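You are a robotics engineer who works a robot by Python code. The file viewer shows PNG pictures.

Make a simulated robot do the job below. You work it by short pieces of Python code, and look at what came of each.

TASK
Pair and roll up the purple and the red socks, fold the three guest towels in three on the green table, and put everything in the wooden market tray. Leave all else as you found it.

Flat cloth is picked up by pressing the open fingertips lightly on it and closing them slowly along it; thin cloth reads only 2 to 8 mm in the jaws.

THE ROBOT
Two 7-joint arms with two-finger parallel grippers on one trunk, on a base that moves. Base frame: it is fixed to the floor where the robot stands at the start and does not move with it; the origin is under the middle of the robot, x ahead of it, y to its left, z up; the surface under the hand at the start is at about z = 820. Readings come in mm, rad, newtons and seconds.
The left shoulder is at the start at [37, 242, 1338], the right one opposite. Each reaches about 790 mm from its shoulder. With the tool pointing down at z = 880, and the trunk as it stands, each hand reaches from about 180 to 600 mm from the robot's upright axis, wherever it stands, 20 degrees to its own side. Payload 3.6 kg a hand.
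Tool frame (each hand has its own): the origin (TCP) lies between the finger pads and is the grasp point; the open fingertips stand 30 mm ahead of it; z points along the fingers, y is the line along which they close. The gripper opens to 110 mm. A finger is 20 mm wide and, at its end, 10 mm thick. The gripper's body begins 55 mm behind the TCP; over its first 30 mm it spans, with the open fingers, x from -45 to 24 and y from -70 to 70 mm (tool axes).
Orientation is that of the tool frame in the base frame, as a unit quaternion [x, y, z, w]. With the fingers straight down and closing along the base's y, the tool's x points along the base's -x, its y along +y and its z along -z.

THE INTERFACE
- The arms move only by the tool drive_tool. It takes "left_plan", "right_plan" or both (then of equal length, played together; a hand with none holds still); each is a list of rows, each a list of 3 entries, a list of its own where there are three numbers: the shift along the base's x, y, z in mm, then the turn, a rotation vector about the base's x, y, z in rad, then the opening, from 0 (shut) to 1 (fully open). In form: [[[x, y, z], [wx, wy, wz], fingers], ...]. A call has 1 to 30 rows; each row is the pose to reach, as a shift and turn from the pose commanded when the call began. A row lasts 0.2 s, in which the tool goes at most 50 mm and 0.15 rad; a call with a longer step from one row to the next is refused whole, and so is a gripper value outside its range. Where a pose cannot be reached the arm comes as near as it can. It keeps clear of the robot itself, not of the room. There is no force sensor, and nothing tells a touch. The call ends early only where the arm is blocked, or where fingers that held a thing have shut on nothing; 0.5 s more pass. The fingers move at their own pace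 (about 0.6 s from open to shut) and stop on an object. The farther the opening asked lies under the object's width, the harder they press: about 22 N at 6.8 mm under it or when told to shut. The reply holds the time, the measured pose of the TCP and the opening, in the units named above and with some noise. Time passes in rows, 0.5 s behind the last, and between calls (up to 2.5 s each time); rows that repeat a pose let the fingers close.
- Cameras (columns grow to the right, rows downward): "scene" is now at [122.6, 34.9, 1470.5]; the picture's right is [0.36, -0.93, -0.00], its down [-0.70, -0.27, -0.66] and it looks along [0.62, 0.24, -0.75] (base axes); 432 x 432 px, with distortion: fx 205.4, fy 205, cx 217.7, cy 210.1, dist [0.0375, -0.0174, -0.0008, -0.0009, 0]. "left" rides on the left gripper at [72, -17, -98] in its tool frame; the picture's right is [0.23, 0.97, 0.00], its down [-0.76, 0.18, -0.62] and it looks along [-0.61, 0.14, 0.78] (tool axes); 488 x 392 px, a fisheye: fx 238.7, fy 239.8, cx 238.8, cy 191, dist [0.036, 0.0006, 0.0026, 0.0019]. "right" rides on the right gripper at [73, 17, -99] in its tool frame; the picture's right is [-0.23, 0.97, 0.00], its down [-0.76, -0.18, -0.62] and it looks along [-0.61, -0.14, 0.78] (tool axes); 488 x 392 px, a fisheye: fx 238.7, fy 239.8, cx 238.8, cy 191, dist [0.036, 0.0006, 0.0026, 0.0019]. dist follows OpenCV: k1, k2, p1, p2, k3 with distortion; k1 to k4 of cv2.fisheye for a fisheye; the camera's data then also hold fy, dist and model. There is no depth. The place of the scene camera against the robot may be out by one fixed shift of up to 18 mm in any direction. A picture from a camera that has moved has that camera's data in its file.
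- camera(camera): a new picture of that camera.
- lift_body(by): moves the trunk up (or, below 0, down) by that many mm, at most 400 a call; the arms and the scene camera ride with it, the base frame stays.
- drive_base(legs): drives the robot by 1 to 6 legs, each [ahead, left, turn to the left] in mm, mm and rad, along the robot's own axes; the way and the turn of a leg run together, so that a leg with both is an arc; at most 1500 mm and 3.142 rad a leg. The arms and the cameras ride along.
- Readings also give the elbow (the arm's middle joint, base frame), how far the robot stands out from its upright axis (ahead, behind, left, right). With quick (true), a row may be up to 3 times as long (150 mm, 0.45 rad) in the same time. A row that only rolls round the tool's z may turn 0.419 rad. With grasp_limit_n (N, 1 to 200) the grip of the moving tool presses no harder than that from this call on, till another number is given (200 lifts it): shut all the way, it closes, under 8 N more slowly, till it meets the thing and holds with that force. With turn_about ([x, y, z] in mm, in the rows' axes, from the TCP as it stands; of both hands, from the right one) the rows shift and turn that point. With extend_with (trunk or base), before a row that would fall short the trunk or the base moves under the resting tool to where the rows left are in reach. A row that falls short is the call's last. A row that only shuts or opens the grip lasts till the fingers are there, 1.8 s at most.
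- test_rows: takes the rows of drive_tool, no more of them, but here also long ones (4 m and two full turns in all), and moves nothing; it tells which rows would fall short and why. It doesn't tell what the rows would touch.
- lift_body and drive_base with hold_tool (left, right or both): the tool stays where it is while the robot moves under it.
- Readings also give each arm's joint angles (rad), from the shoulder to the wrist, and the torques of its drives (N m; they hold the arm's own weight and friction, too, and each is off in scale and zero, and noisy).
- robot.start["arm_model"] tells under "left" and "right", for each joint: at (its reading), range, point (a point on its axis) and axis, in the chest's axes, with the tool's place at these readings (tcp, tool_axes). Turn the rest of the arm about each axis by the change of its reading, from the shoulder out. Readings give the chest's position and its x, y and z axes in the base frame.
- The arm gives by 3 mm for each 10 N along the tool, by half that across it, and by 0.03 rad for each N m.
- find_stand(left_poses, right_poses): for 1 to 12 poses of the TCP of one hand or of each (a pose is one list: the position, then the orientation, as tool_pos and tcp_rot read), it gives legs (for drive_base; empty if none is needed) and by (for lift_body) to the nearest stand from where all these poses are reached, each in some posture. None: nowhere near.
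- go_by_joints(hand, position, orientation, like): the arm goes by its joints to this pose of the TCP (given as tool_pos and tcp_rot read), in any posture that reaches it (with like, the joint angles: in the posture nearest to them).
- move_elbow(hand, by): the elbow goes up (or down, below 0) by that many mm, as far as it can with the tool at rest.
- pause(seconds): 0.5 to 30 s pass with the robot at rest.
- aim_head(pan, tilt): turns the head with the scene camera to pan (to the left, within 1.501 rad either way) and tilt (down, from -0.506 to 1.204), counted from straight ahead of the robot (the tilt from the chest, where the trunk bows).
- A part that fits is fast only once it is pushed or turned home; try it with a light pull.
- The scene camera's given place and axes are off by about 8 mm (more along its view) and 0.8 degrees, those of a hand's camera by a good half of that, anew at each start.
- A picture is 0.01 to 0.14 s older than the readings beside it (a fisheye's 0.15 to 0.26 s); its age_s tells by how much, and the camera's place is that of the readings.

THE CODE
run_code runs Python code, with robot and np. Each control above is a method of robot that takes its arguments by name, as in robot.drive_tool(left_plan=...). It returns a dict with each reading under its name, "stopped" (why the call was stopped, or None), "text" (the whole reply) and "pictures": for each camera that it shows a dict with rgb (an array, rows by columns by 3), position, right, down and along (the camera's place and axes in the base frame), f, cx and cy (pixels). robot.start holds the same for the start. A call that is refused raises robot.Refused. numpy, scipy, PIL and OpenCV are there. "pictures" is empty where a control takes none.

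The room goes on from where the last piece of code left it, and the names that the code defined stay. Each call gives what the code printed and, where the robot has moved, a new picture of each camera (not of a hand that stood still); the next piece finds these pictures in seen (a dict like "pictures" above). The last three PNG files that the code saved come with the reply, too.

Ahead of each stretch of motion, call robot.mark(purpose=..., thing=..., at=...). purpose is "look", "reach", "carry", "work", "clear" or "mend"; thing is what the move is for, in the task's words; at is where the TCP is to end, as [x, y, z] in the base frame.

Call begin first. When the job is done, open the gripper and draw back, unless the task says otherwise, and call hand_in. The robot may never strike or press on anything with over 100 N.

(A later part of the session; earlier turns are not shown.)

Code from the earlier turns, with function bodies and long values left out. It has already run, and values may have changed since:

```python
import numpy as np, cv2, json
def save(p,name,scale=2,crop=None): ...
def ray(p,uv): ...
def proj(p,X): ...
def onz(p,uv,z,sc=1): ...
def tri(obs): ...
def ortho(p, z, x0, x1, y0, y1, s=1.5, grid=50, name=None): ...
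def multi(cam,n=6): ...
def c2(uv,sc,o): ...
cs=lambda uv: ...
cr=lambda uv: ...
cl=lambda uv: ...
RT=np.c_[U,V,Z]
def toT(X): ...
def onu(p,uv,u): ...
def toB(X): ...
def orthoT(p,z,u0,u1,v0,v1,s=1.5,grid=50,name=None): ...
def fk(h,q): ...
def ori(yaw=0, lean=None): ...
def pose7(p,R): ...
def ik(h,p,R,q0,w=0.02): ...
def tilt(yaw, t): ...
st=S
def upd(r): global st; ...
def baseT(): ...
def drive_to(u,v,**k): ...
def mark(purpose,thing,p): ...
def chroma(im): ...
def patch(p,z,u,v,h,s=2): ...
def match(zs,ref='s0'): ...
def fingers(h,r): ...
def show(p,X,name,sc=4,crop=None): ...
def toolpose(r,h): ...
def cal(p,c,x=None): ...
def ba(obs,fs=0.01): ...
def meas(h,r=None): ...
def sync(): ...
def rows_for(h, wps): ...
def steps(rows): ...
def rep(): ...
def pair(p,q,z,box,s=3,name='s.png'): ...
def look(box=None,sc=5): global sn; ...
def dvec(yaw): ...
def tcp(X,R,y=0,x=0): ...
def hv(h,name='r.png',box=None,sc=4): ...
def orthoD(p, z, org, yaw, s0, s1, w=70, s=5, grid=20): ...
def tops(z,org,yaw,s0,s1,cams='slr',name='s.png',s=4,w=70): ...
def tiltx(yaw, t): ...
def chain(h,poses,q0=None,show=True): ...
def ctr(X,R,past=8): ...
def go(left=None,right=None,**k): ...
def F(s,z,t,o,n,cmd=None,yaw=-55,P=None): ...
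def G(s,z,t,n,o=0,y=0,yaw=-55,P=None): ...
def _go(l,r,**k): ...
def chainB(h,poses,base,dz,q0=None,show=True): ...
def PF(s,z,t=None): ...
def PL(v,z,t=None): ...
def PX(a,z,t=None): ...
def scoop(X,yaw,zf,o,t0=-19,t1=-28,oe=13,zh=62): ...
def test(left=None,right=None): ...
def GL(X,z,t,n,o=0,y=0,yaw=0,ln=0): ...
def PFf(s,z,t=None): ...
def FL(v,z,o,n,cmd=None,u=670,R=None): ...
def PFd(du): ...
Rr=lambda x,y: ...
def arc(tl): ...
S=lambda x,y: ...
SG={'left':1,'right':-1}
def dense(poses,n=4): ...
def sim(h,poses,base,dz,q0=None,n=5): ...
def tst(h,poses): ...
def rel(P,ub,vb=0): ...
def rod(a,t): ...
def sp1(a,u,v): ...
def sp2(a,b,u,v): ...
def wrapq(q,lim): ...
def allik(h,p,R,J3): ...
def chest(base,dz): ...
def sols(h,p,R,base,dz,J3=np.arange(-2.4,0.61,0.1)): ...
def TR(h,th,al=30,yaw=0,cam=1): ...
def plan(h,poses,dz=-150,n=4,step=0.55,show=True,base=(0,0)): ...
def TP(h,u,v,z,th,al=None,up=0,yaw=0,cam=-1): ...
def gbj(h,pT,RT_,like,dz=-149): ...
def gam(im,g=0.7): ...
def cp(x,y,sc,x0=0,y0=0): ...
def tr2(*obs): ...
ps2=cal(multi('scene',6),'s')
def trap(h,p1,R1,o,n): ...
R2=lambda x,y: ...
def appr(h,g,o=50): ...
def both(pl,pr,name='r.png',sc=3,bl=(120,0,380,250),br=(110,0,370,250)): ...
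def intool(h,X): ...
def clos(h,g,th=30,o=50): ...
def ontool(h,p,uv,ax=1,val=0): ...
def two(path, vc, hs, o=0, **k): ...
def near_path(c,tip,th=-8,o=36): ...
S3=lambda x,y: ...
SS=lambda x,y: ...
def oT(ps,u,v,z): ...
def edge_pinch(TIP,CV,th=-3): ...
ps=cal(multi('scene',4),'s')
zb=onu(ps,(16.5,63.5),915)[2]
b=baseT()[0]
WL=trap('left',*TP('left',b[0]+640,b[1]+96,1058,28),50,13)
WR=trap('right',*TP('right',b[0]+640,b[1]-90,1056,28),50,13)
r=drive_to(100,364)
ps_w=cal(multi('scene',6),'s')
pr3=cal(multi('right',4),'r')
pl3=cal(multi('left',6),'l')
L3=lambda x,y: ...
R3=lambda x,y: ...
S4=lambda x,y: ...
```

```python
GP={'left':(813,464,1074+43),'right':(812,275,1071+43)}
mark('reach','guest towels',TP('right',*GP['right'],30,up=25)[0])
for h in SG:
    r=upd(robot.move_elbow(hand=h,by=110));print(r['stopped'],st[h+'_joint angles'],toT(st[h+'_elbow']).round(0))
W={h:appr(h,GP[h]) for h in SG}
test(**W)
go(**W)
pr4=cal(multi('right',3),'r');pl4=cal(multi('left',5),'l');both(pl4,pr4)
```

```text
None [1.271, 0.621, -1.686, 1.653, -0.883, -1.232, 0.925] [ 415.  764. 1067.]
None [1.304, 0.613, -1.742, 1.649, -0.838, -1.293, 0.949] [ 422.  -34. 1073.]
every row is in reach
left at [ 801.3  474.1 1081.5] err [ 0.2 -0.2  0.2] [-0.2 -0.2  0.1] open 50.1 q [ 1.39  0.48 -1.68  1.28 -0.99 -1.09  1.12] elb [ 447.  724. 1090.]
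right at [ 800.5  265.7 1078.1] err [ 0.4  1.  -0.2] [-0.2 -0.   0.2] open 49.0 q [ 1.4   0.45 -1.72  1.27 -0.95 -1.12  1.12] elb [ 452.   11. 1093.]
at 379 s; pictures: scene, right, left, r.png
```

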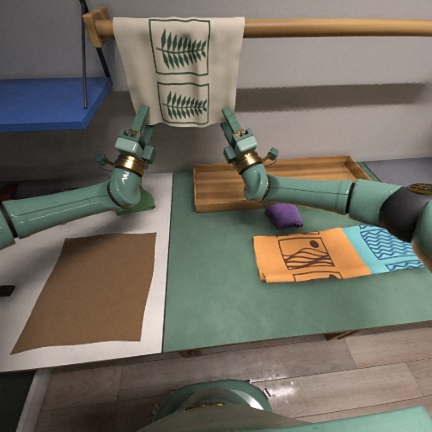

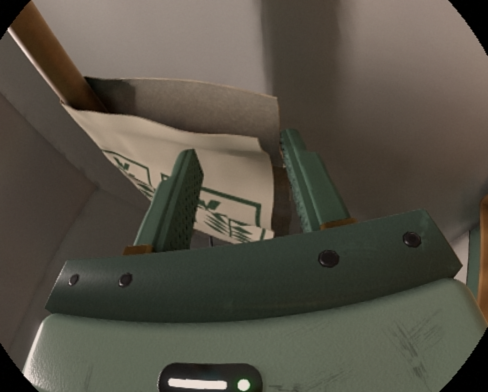

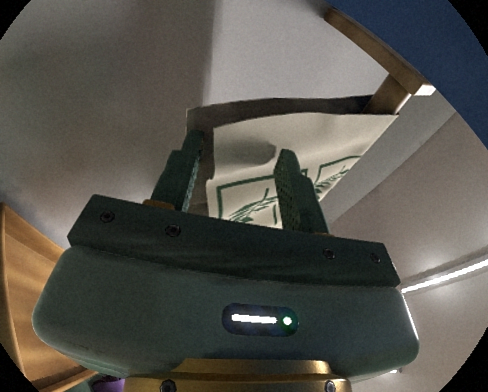

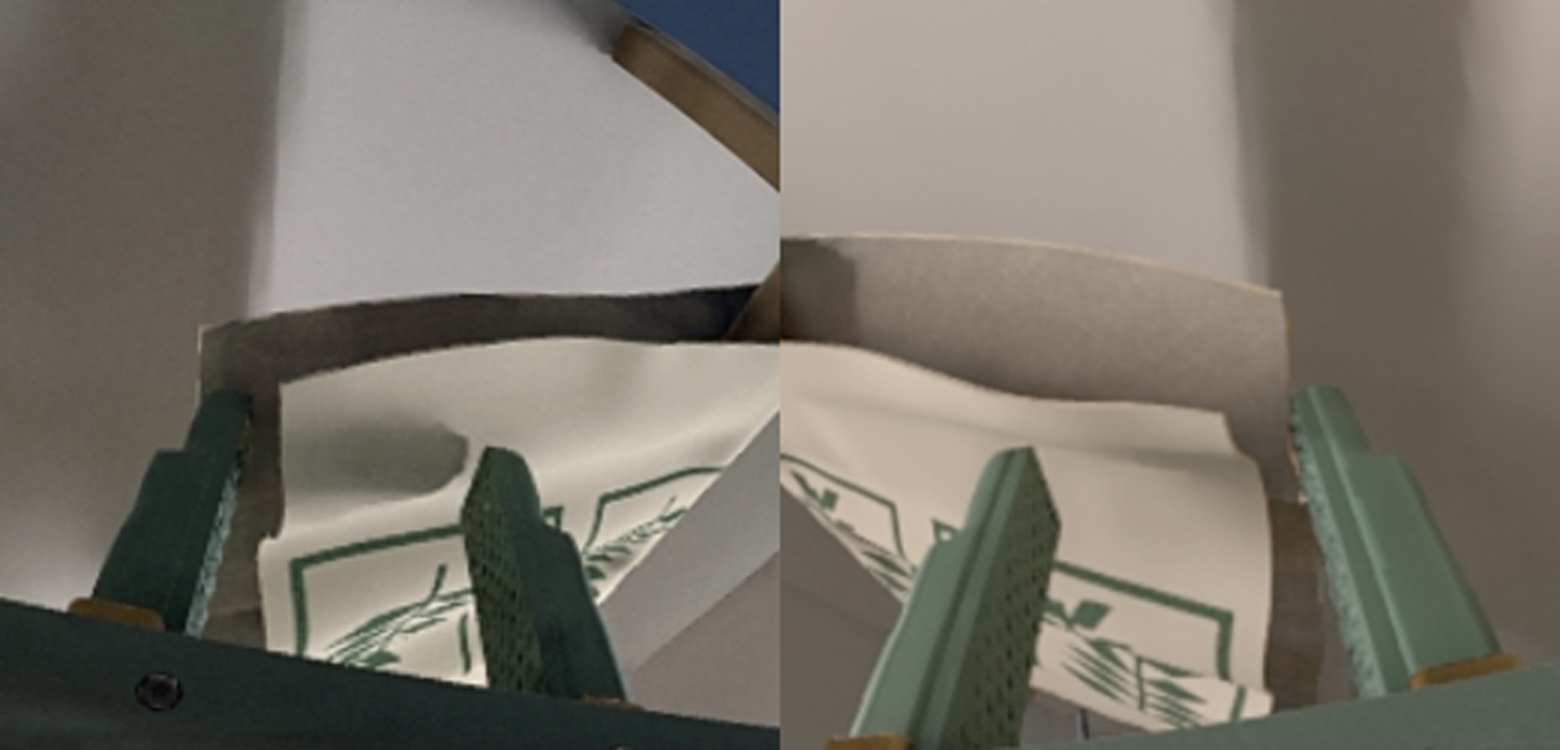

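```python
R4=lambda x,y:(pr4,cp(x-780,y,3,110,0));L4=lambda x,y:(pl4,cp(x,y,3,120,0))
for nm,h,a,b in[('R front','right',R4(1223,413),R3(1229,177)),('R back','right',R4(1281,292),R3(1272,106)),('R back step','right',R4(1300,503),R3(1308,293)),('L front','left',L4(281,383),L3(274,141)),('L back','left',L4(201,327),L3(211,108))]:
    X,e=tr2(a,b);print(nm,X,e,intool(h,X))
```

```text
R front [ 826.  258. 1080.] [1.9, 1.9] [15. 11. 19.]
R back [ 844.  245. 1074.] [0.6, 0.6] [32. 25. 26.]
R back step [ 852.  317. 1077.] [1.2, 1.2] [-33.  27.  59.]
L front [ 835.  481. 1080.] [2.6, 2.6] [ 16. -18.  24.]
L back [ 853.  483. 1067.] [1.5, 1.5] [ 21. -39.  32.]
at 379 s; pictures: none, as the robot has not moved
```

```python
def onv(p,uv,v):
    o=toT(p['position']);d=ray(p,uv)[0]@RT;return o+d*(v-o[1])/d[1]
for nm,h,a,v in[('R front','right',R4(1223,413),247),('R back','right',R4(1281,292),243),('L front','left',L4(281,383),492),('L back','left',L4(201,327),485),('R hem at finger','right',R4(1262,470),272),('L hem at finger','left',L4(283,470),466),('R backhem at finger','right',R4(1288,390),268)]:
    X=onv(*a,v);print(nm,X.round(0),intool(h,X))
ps=cal(multi('scene',4),'s');save(gam(ps['rgb'][80:160,110:260],0.9),'s.png',9)
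```

```text
R front [ 818.  247. 1073.] [22. 13.  5.]
R back [ 841.  243. 1072.] [32. 26. 22.]
L front [ 826.  492. 1071.] [ 22. -21.   9.]
L back [ 851.  485. 1065.] [ 22. -39.  29.]
R hem at finger [ 827.  272. 1073.] [ 1. 18. 21.]
L hem at finger [ 825.  466. 1075.] [ -2. -17.  19.]
R backhem at finger [ 843.  268. 1074.] [10. 25. 33.]
at 379 s; pictures: s.png
```

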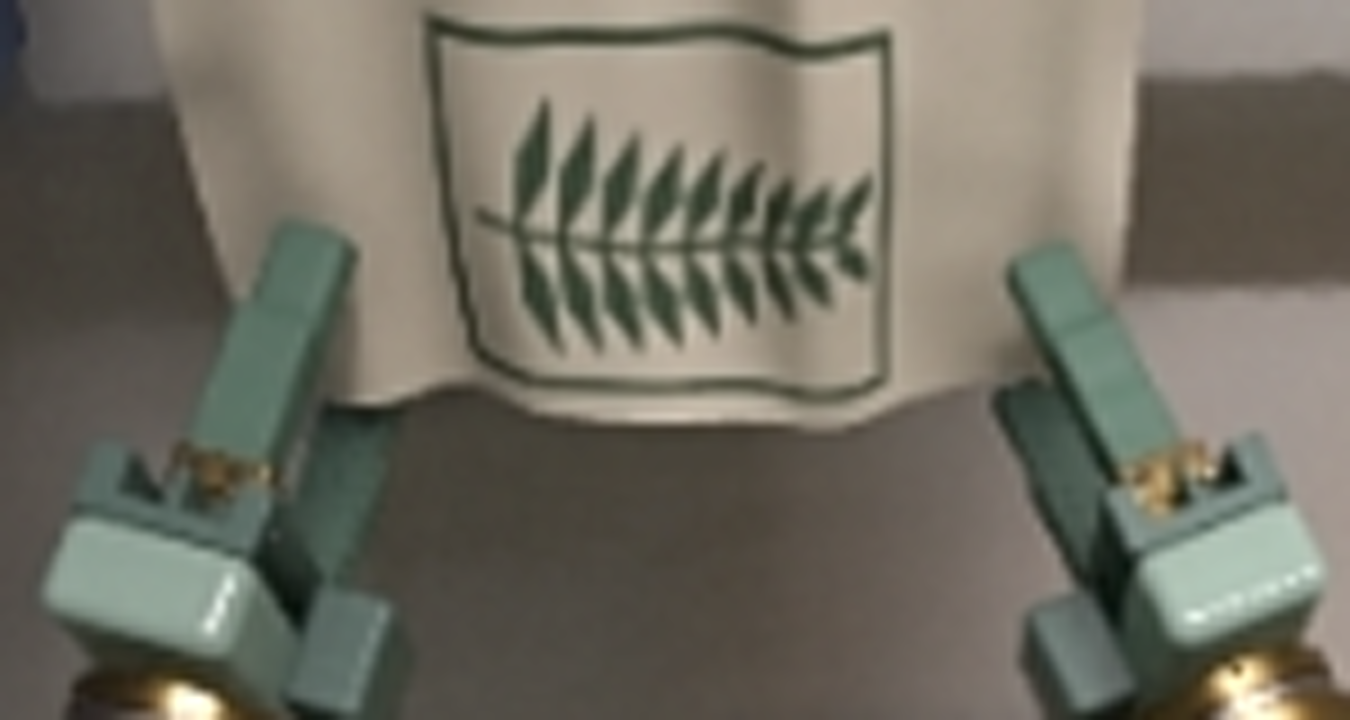

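```python
GP={'left':(820,464,1119),'right':(815,275,1120)}
W={h:[(*TP(h,*GP[h],30,up=25),50,2)]+clos(h,GP[h]) for h in SG}
go(**W)
pr5=cal(multi('right',2),'r');pl5=cal(multi('left',3),'l')
save(np.hstack([gam(pl5['rgb'][60:220,160:310],0.7),gam(pr5['rgb'][60:220,170:320])]),'r.png',5)
look((100,70,270,170),8)
```

```text
left at [ 796.1  474.7 1104.2] err [-0.   0.4  0.2] [-0.2 -0.1 -0.1] open 1.9 q [ 1.42  0.52 -1.66  1.36 -0.95 -1.06  1.05] elb [ 446.  735. 1100.]
right at [ 791.   265.3 1104.6] err [-0.1  0.6 -0.4] [-0.1 -0.1  0.2] open 2.5 q [ 1.45  0.5  -1.72  1.39 -0.87 -1.11  1.04] elb [ 451.   -3. 1108.]
at 381 s; pictures: scene, right, left, r.png, s.png
```

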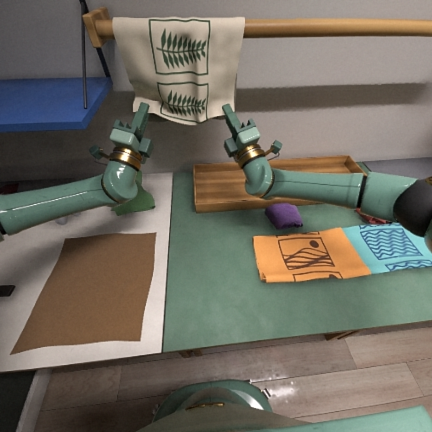

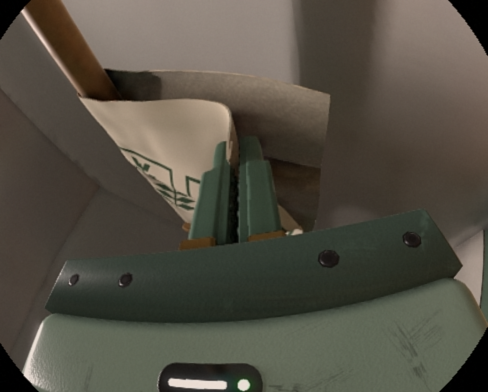

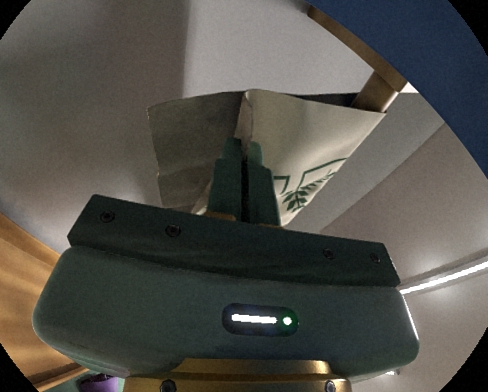

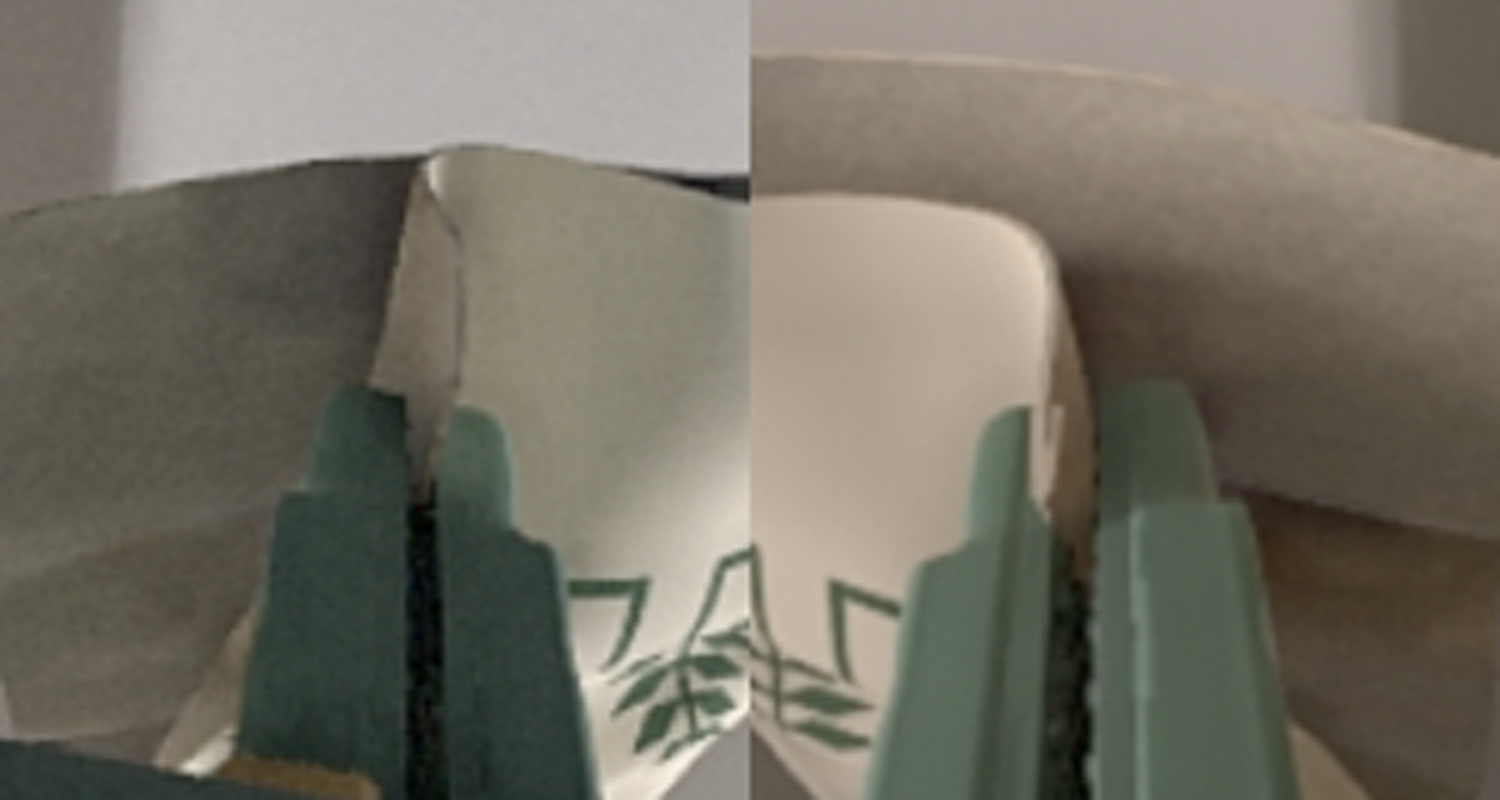

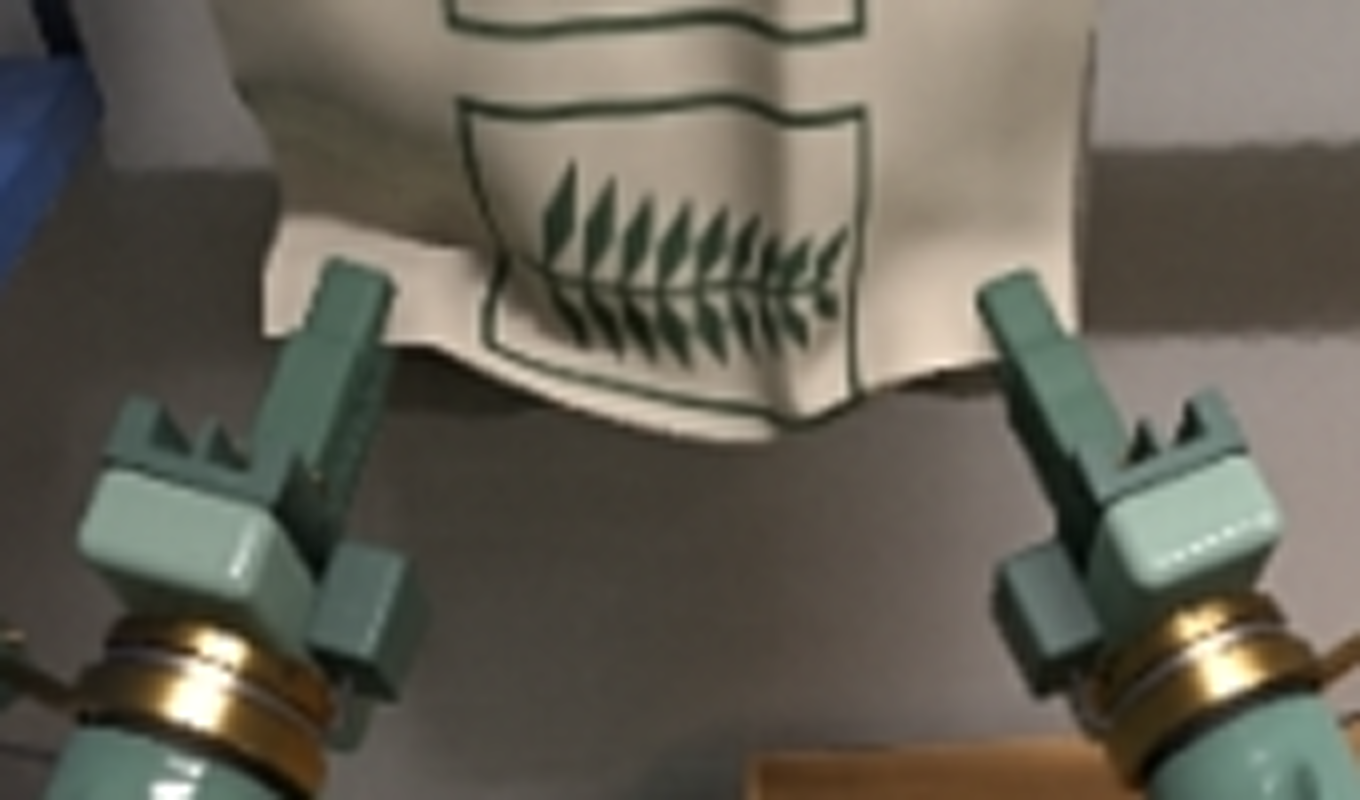

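```python
DZ={'left':0,'right':0}
W=two([(730,1115,28,3,{'hs':96}),(645,1165,23,3,{'hs':98,'vc':368}),(618,1340,10,5),(650,1560,0,6),(655,1640,-4,3),(600,1540,-18,4)],367,100)
W2=two([(462,1270,-52,8)],365,102)
test(**{h:W[h]+W2[h] for h in SG})
mark('carry','guest towels',W2['right'][-1][0])
go(**W,quiet=True);go(**W2)
r=drive_to(-35,315);print(r['stopped'],baseT());sync();rep()
```

```text
every row is in reach
left at [ 444.   477.4 1292.3] err [-0.7  0.2  0.1] [ 0.2 -0.2  0.1] open 1.9 q [ 2.51  0.85 -1.35  2.3   2.39 -1.69  0.43] elb [ 328.  820. 1354.]
right at [ 444.5  253.  1292.3] err [-0.2  0.2  0.1] [ 0.1 -0.2 -0.1] open 2.5 q [ 2.51  0.84 -1.35  2.3   2.38 -1.68  0.43] elb [ 331.  -91. 1356.]
None (array([-31.7, 314.5]), -0.0001)
left at [ 311.4  430.7 1292. ] err [0. 0. 0.] [0. 0. 0.] open 1.9 q [ 2.51  0.85 -1.35  2.29  2.39 -1.68  0.42] elb [ 195.  773. 1353.]
right at [ 312.1  206.2 1292.1] err [0. 0. 0.] [0. 0. 0.] open 2.5 q [ 2.51  0.84 -1.35  2.29  2.38 -1.68  0.43] elb [ 197. -138. 1356.]
at 392 s; pictures: scene, right, left
```

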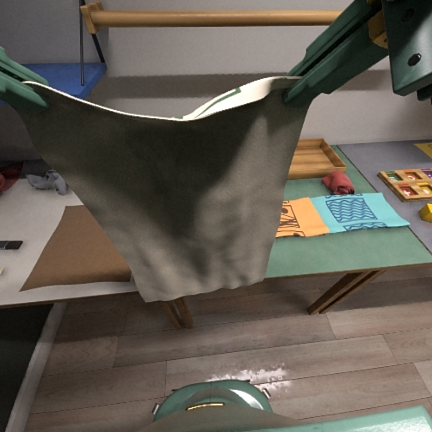

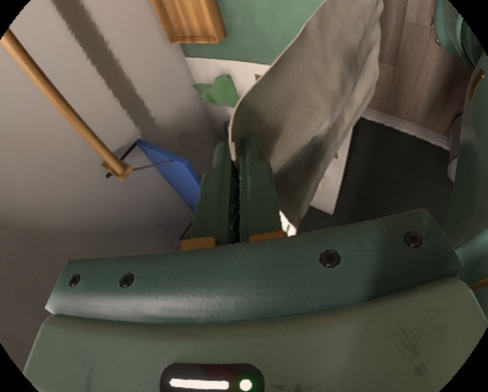

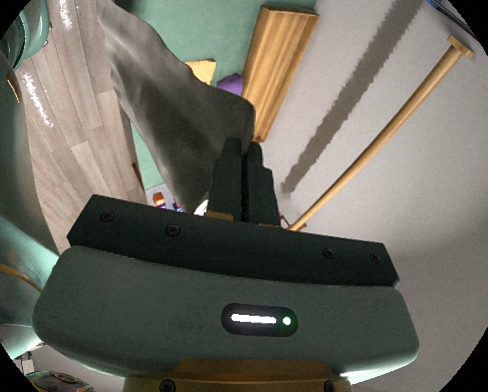

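```python
ps=cal(multi('scene',2),'s');pr=cal(multi('right',2),'r');pl=cal(multi('left',3),'l')
save(gam(ps['rgb'][50:320,0:340]),'s.png',4)
save(np.hstack([gam(pl['rgb'][0:230,60:320],0.7),gam(pr['rgb'][0:230,170:430])]),'r.png',3)
```

```text
at 396 s; pictures: s.png, r.png
```

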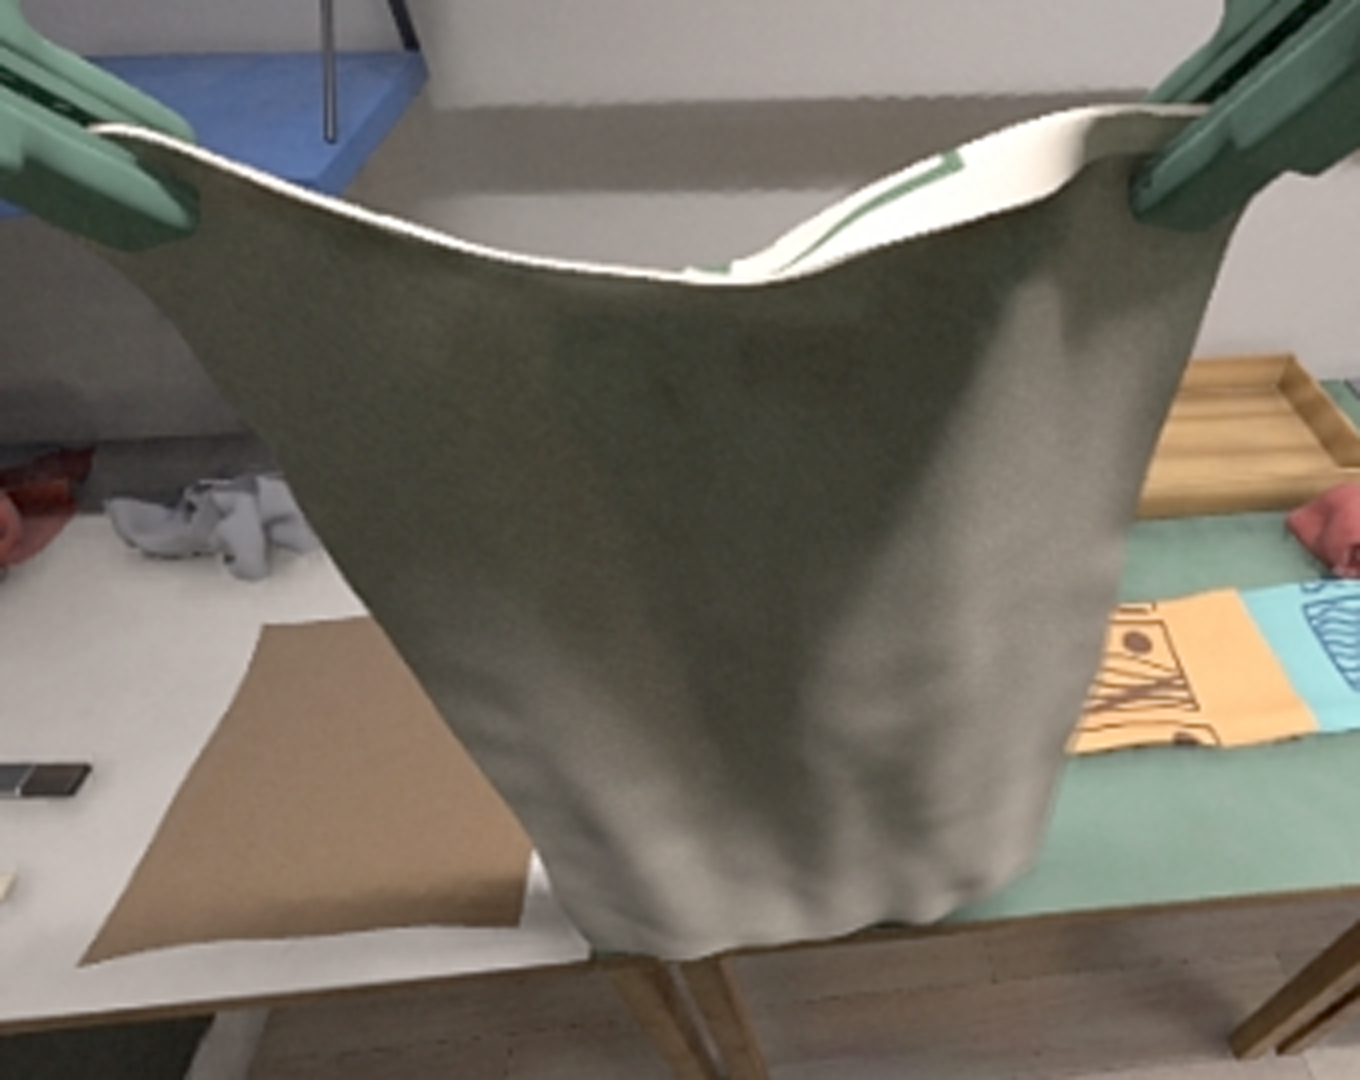

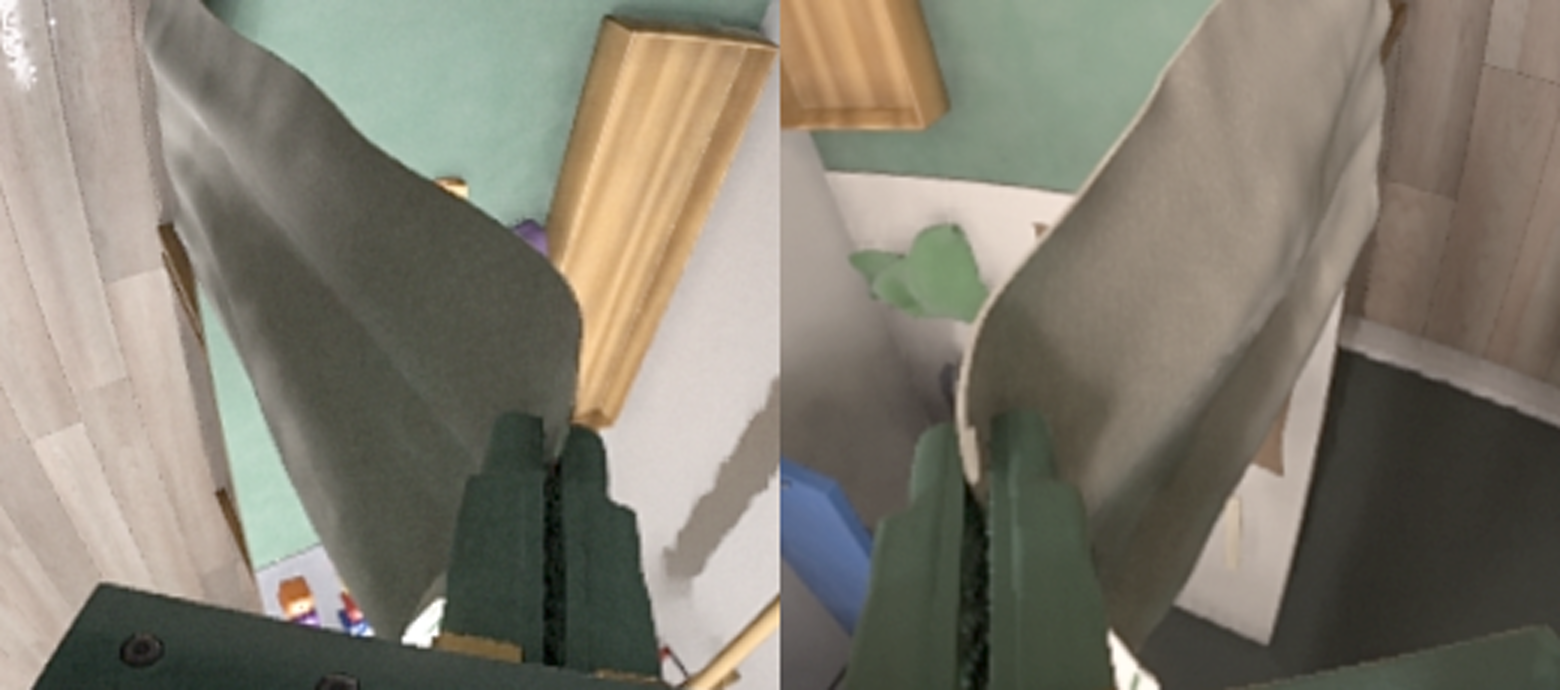

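```python
VC=317;HS=106;DZ={'left':4,'right':-4}
W=two([(316,1245,-57,2,{'hs':103.5}),(322,1190,-60,3,{'hs':105}),(450,1156,-55,4),(560,1095,-51,4),(624,1022,-48,4)],VC,HS)
test(**W)
mark('work','guest towels',W['right'][-1][0])
go(**W)
ps=cal(multi('scene',4),'s');pr=cal(multi('right',2),'r');pl=cal(multi('left',3),'l')
save(gam(ps['rgb'][130:330,90:290],0.9),'s.png',6)
save(np.hstack([gam(pl['rgb'][0:260,0:300],0.8),gam(pr['rgb'][0:260,188:488])]),'r.png',2.5)
```

```text
every row is in reach
left at [ 604.5  432.7 1046.4] err [-0.7 -0.6 -0.5] [-0.   0.2  0.1] open 1.9 q [ 1.65  0.65 -1.5   1.66  1.37 -1.08 -0.26] elb [ 304.  724. 1171.]
right at [ 604.5  200.2 1038.6] err [-0.6 -0.6 -0.3] [-0.2 -0.   0.1] open 2.5 q [ 1.64  0.65 -1.51  1.66  1.35 -1.07 -0.26] elb [ 306.  -92. 1168.]
at 400 s; pictures: scene, right, left, s.png, r.png
```

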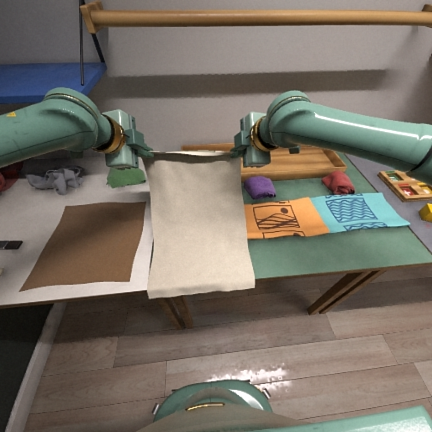

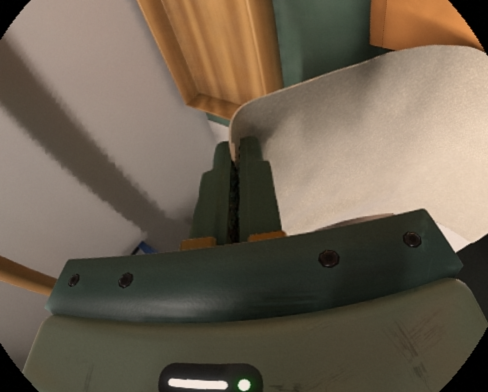

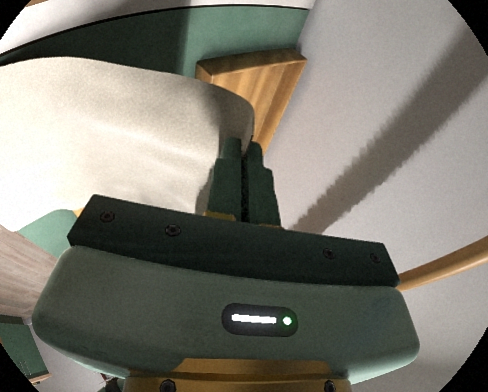

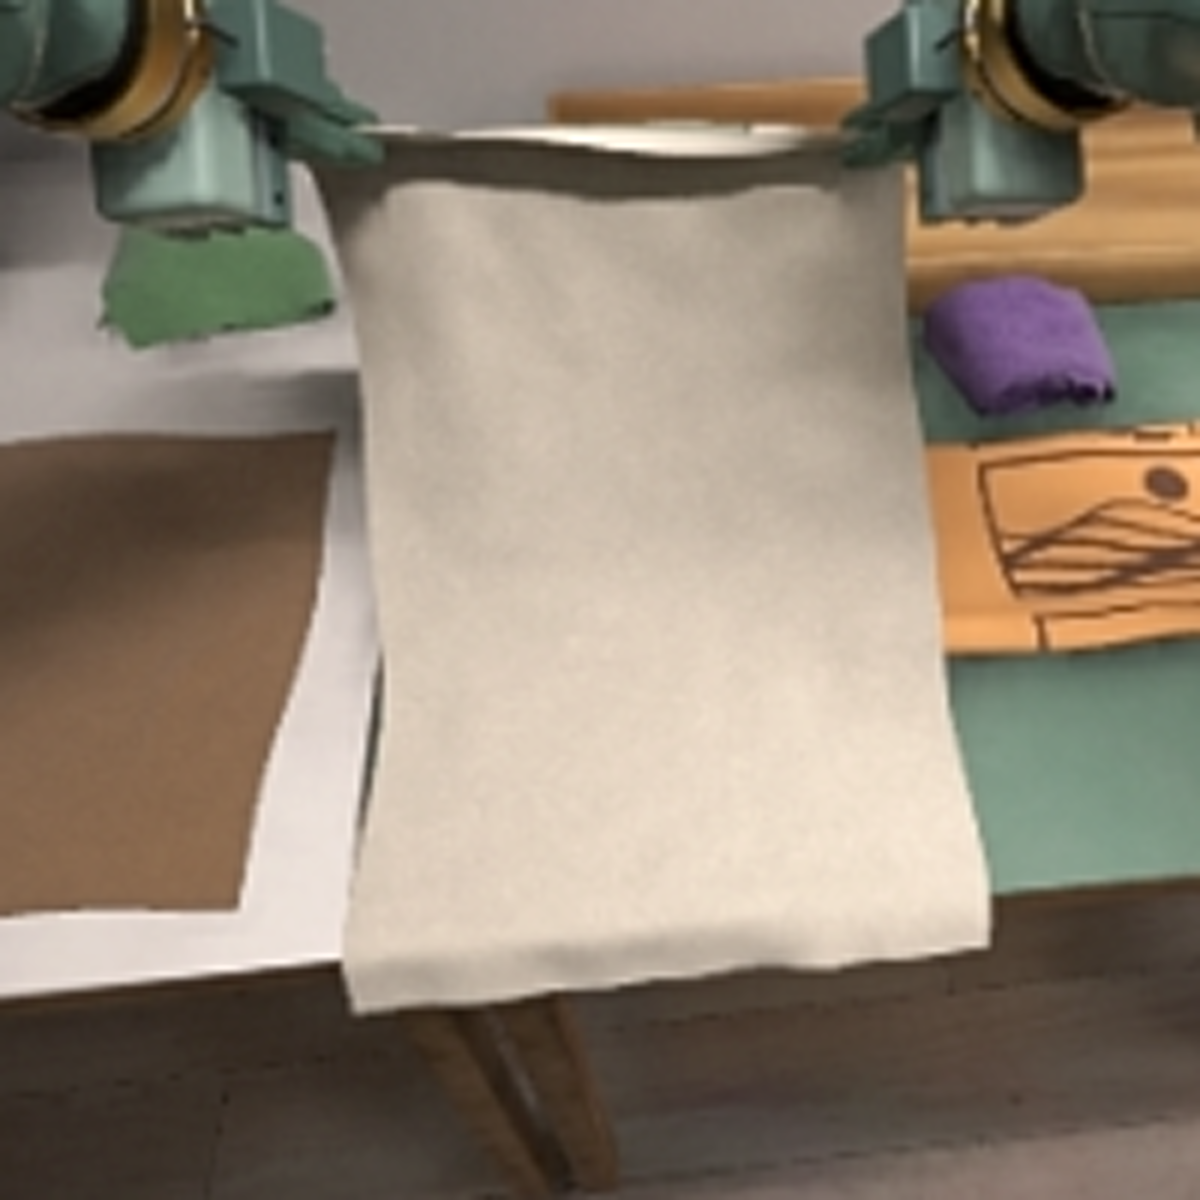

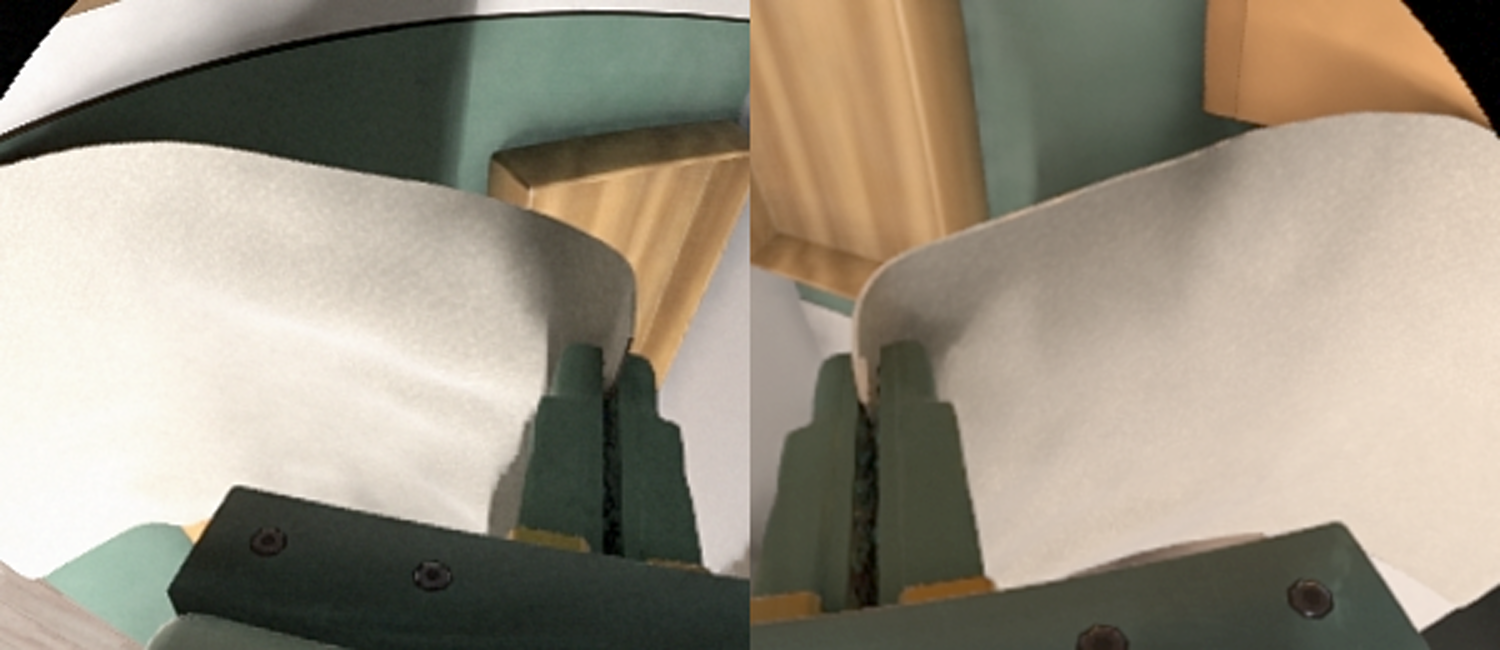

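```python
SS=lambda x,y:cp(x,y,6,90,130)
print('edge pts',[toT(onz(ps,SS(*q),823))[0].round(0) for q in[(342,958),(991,890),(365,840),(975,800),(385,720),(950,690)]],'table',[toT(onz(ps,SS(*q),821))[0].round(0) for q in[(300,962),(1020,888),(368,740)]])
for u in (315,320,325,330): print(u,[onu(ps,SS(*q),u).round(0) for q in[(353,1013),(670,985),(989,945)]])
```

```text
edge pts [array([339., 448., 823.]), array([343., 176., 823.]), array([390., 445., 823.]), array([385., 174., 823.]), array([449., 443., 823.]), array([442., 174., 823.])] table [array([340., 465., 821.]), array([344., 163., 821.]), array([441., 450., 821.])]
315 [array([315., 439., 828.]), array([315., 315., 825.]), array([315., 185., 838.])]
320 [array([320., 443., 813.]), array([320., 315., 810.]), array([320., 182., 823.])]
325 [array([325., 447., 798.]), array([325., 316., 796.]), array([325., 178., 809.])]
330 [array([330., 451., 784.]), array([330., 316., 781.]), array([330., 175., 795.])]
at 400 s; pictures: none, as the robot has not moved
```

```python
VC=314;HS=106;DZ={'left':-3,'right':6};du={'du':{'left':-3,'right':3}}
W=two([(600,968,-50,3,{'dz':-0.5}),(570,912,-50,3,{'dz':0}),(532,870,-50,3,du),(512,852,-50,2,du)],VC,HS)
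test(**W)
mark('work','guest towels',W['right'][-1][0])
go(**W)
ps=cal(multi('scene',4),'s');pr=cal(multi('right',2),'r');pl=cal(multi('left',3),'l')
orthoT(ps,828,290,660,130,500,2.5,20,'t.png')
save(np.hstack([gam(pl['rgb'][0:280,0:360],1.0),gam(pr['rgb'][0:280,128:488],0.9)]),'r.png',2.2)
```

```text
every row is in reach
left at [489.8 430.6 870. ] err [-1.1  0.4 -0.6] [-0.2 -0.1  0.2] open 1.9 q [ 1.22  0.76 -1.56  1.95  0.74 -1.02  0.09] elb [ 255.  752. 1069.]
right at [496.7 197.8 879.8] err [-0.2  0.1  0.2] [ 0.  -0.1 -0. ] open 2.5 q [ 1.26  0.78 -1.58  1.95  0.78 -1.01  0.08] elb [ 259. -122. 1080.]
at 403 s; pictures: scene, right, left, t.png, r.png
```

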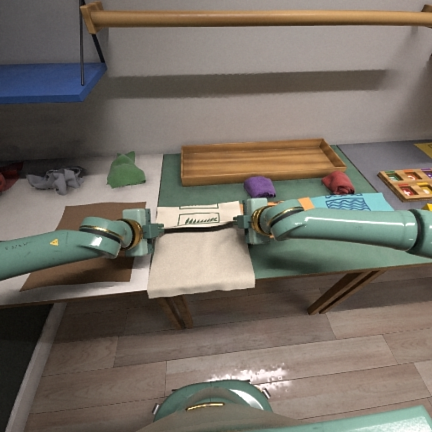

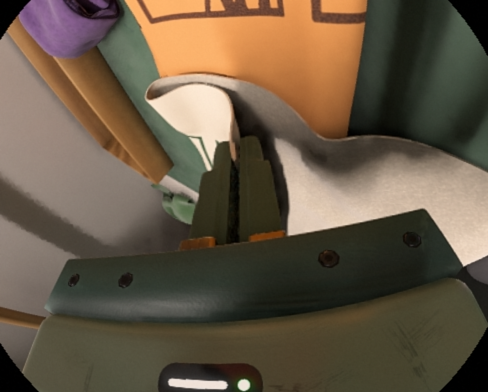

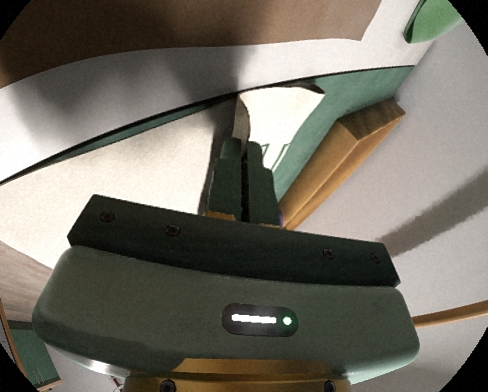

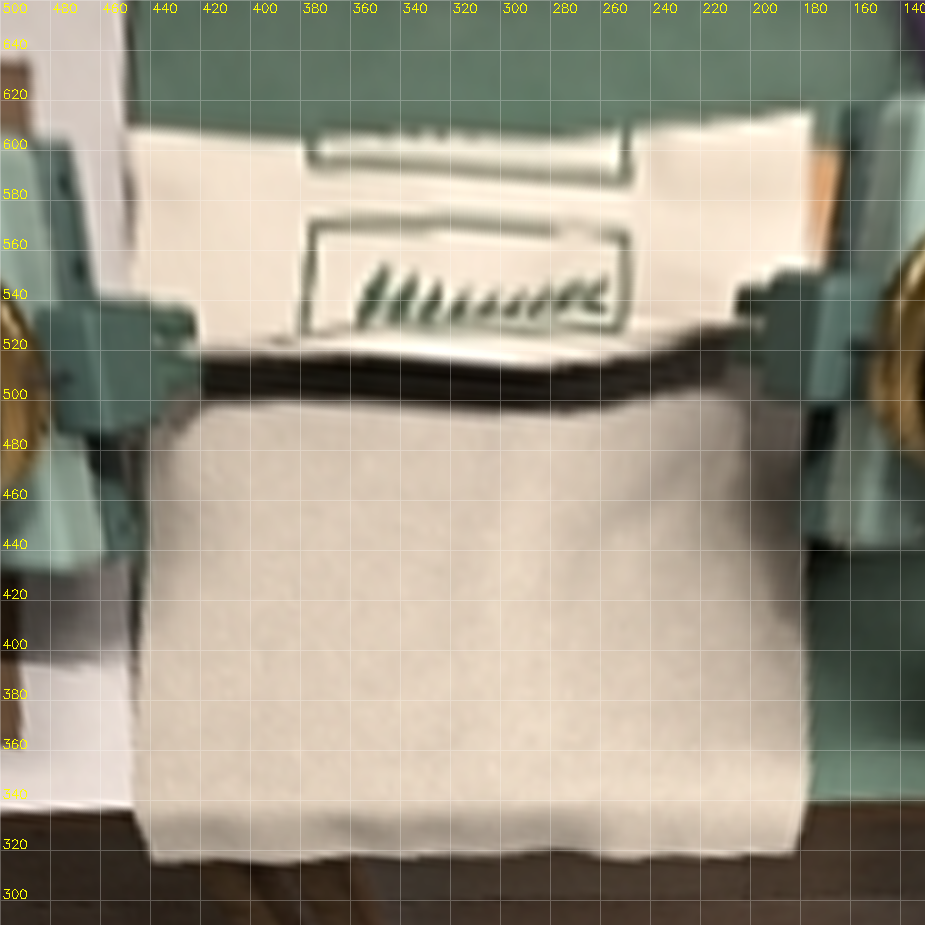

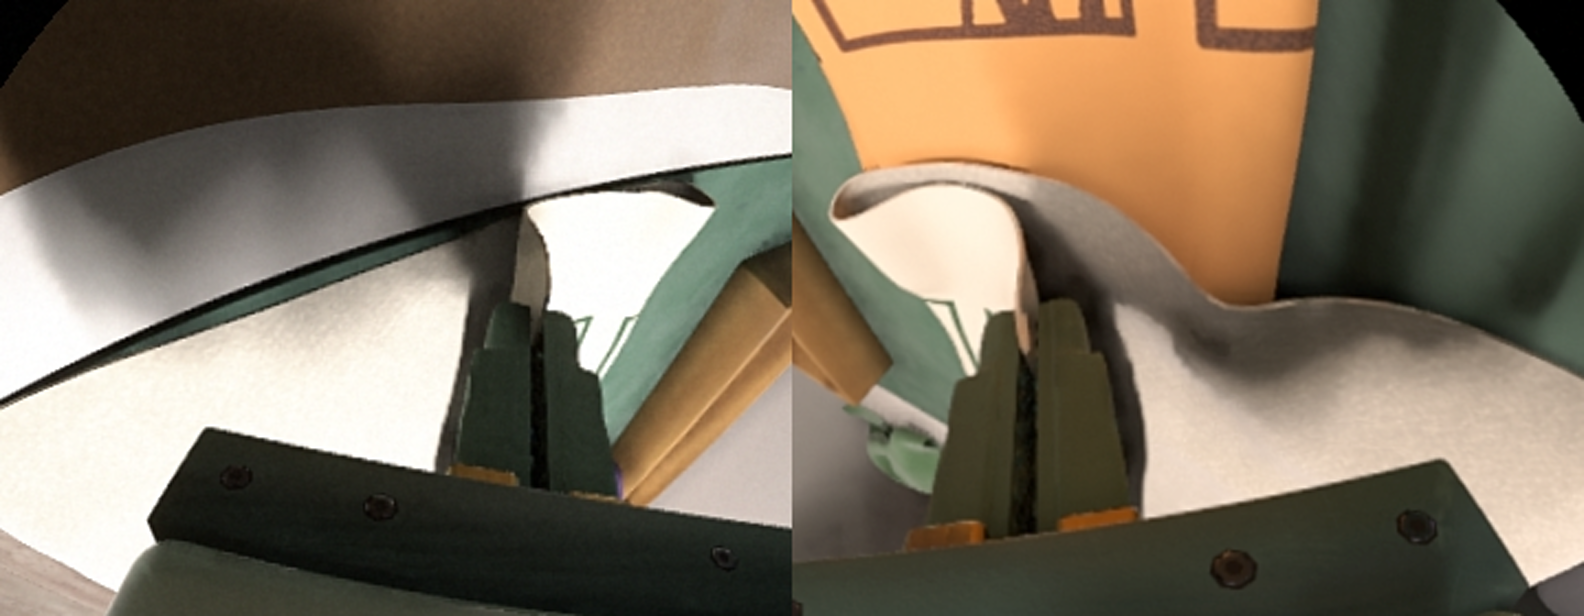

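```python
DZ={'left':-6,'right':6};du={'du':{'left':-2,'right':2}}
W=two([(503,845,-49,3,du),(503,845,-49,1,{**du,'o':14,'up':-7,'hs':105.5}),(470,856,-48,3,{'o':18,'up':-9,'hs':106}),(410,885,-42,2,{'o':26,'up':-10,'hs':108,'dz':0.4})],VC,HS)
CV={'left':447-26,'right':177+26};TIP={'left':(340,826),'right':(342,828)}
for h in SG:
    u,z=TIP[h];v=CV[h]
    W[h]+=[(*TP(h,345,v+SG[h]*2,876,-24),32,3),(*TP(h,u-40,v+SG[h]*9,z+32,-12,up=20),40,3),(*TP(h,u-34,v+SG[h]*10,z+4,-4,up=20),40,2)]
test(**W)
mark('work','guest towels',W['right'][0][0])
go(**W)
ps=cal(multi('scene',4),'s');pr=cal(multi('right',2),'r');pl=cal(multi('left',3),'l')
orthoT(ps,823,270,660,130,500,2.5,20,'t.png');both(pl,pr)
```

```text
every row is in reach
left at [275.4 441.1 812.1] err [-1.  -0.1  0.1] [-0.1  0.   0. ] open 40.0 q [ 0.55  0.78 -1.87  2.02 -0.91 -1.61  0.9 ] elb [126. 759. 962.]
right at [277.8 183.1 814.1] err [-0.7  0.4  0.1] [ 0.2 -0.  -0.1] open 40.4 q [ 0.55  0.81 -1.87  2.03 -0.92 -1.6   0.91] elb [ 126. -133.  968.]
at 407 s; pictures: scene, right, left, t.png, r.png
```

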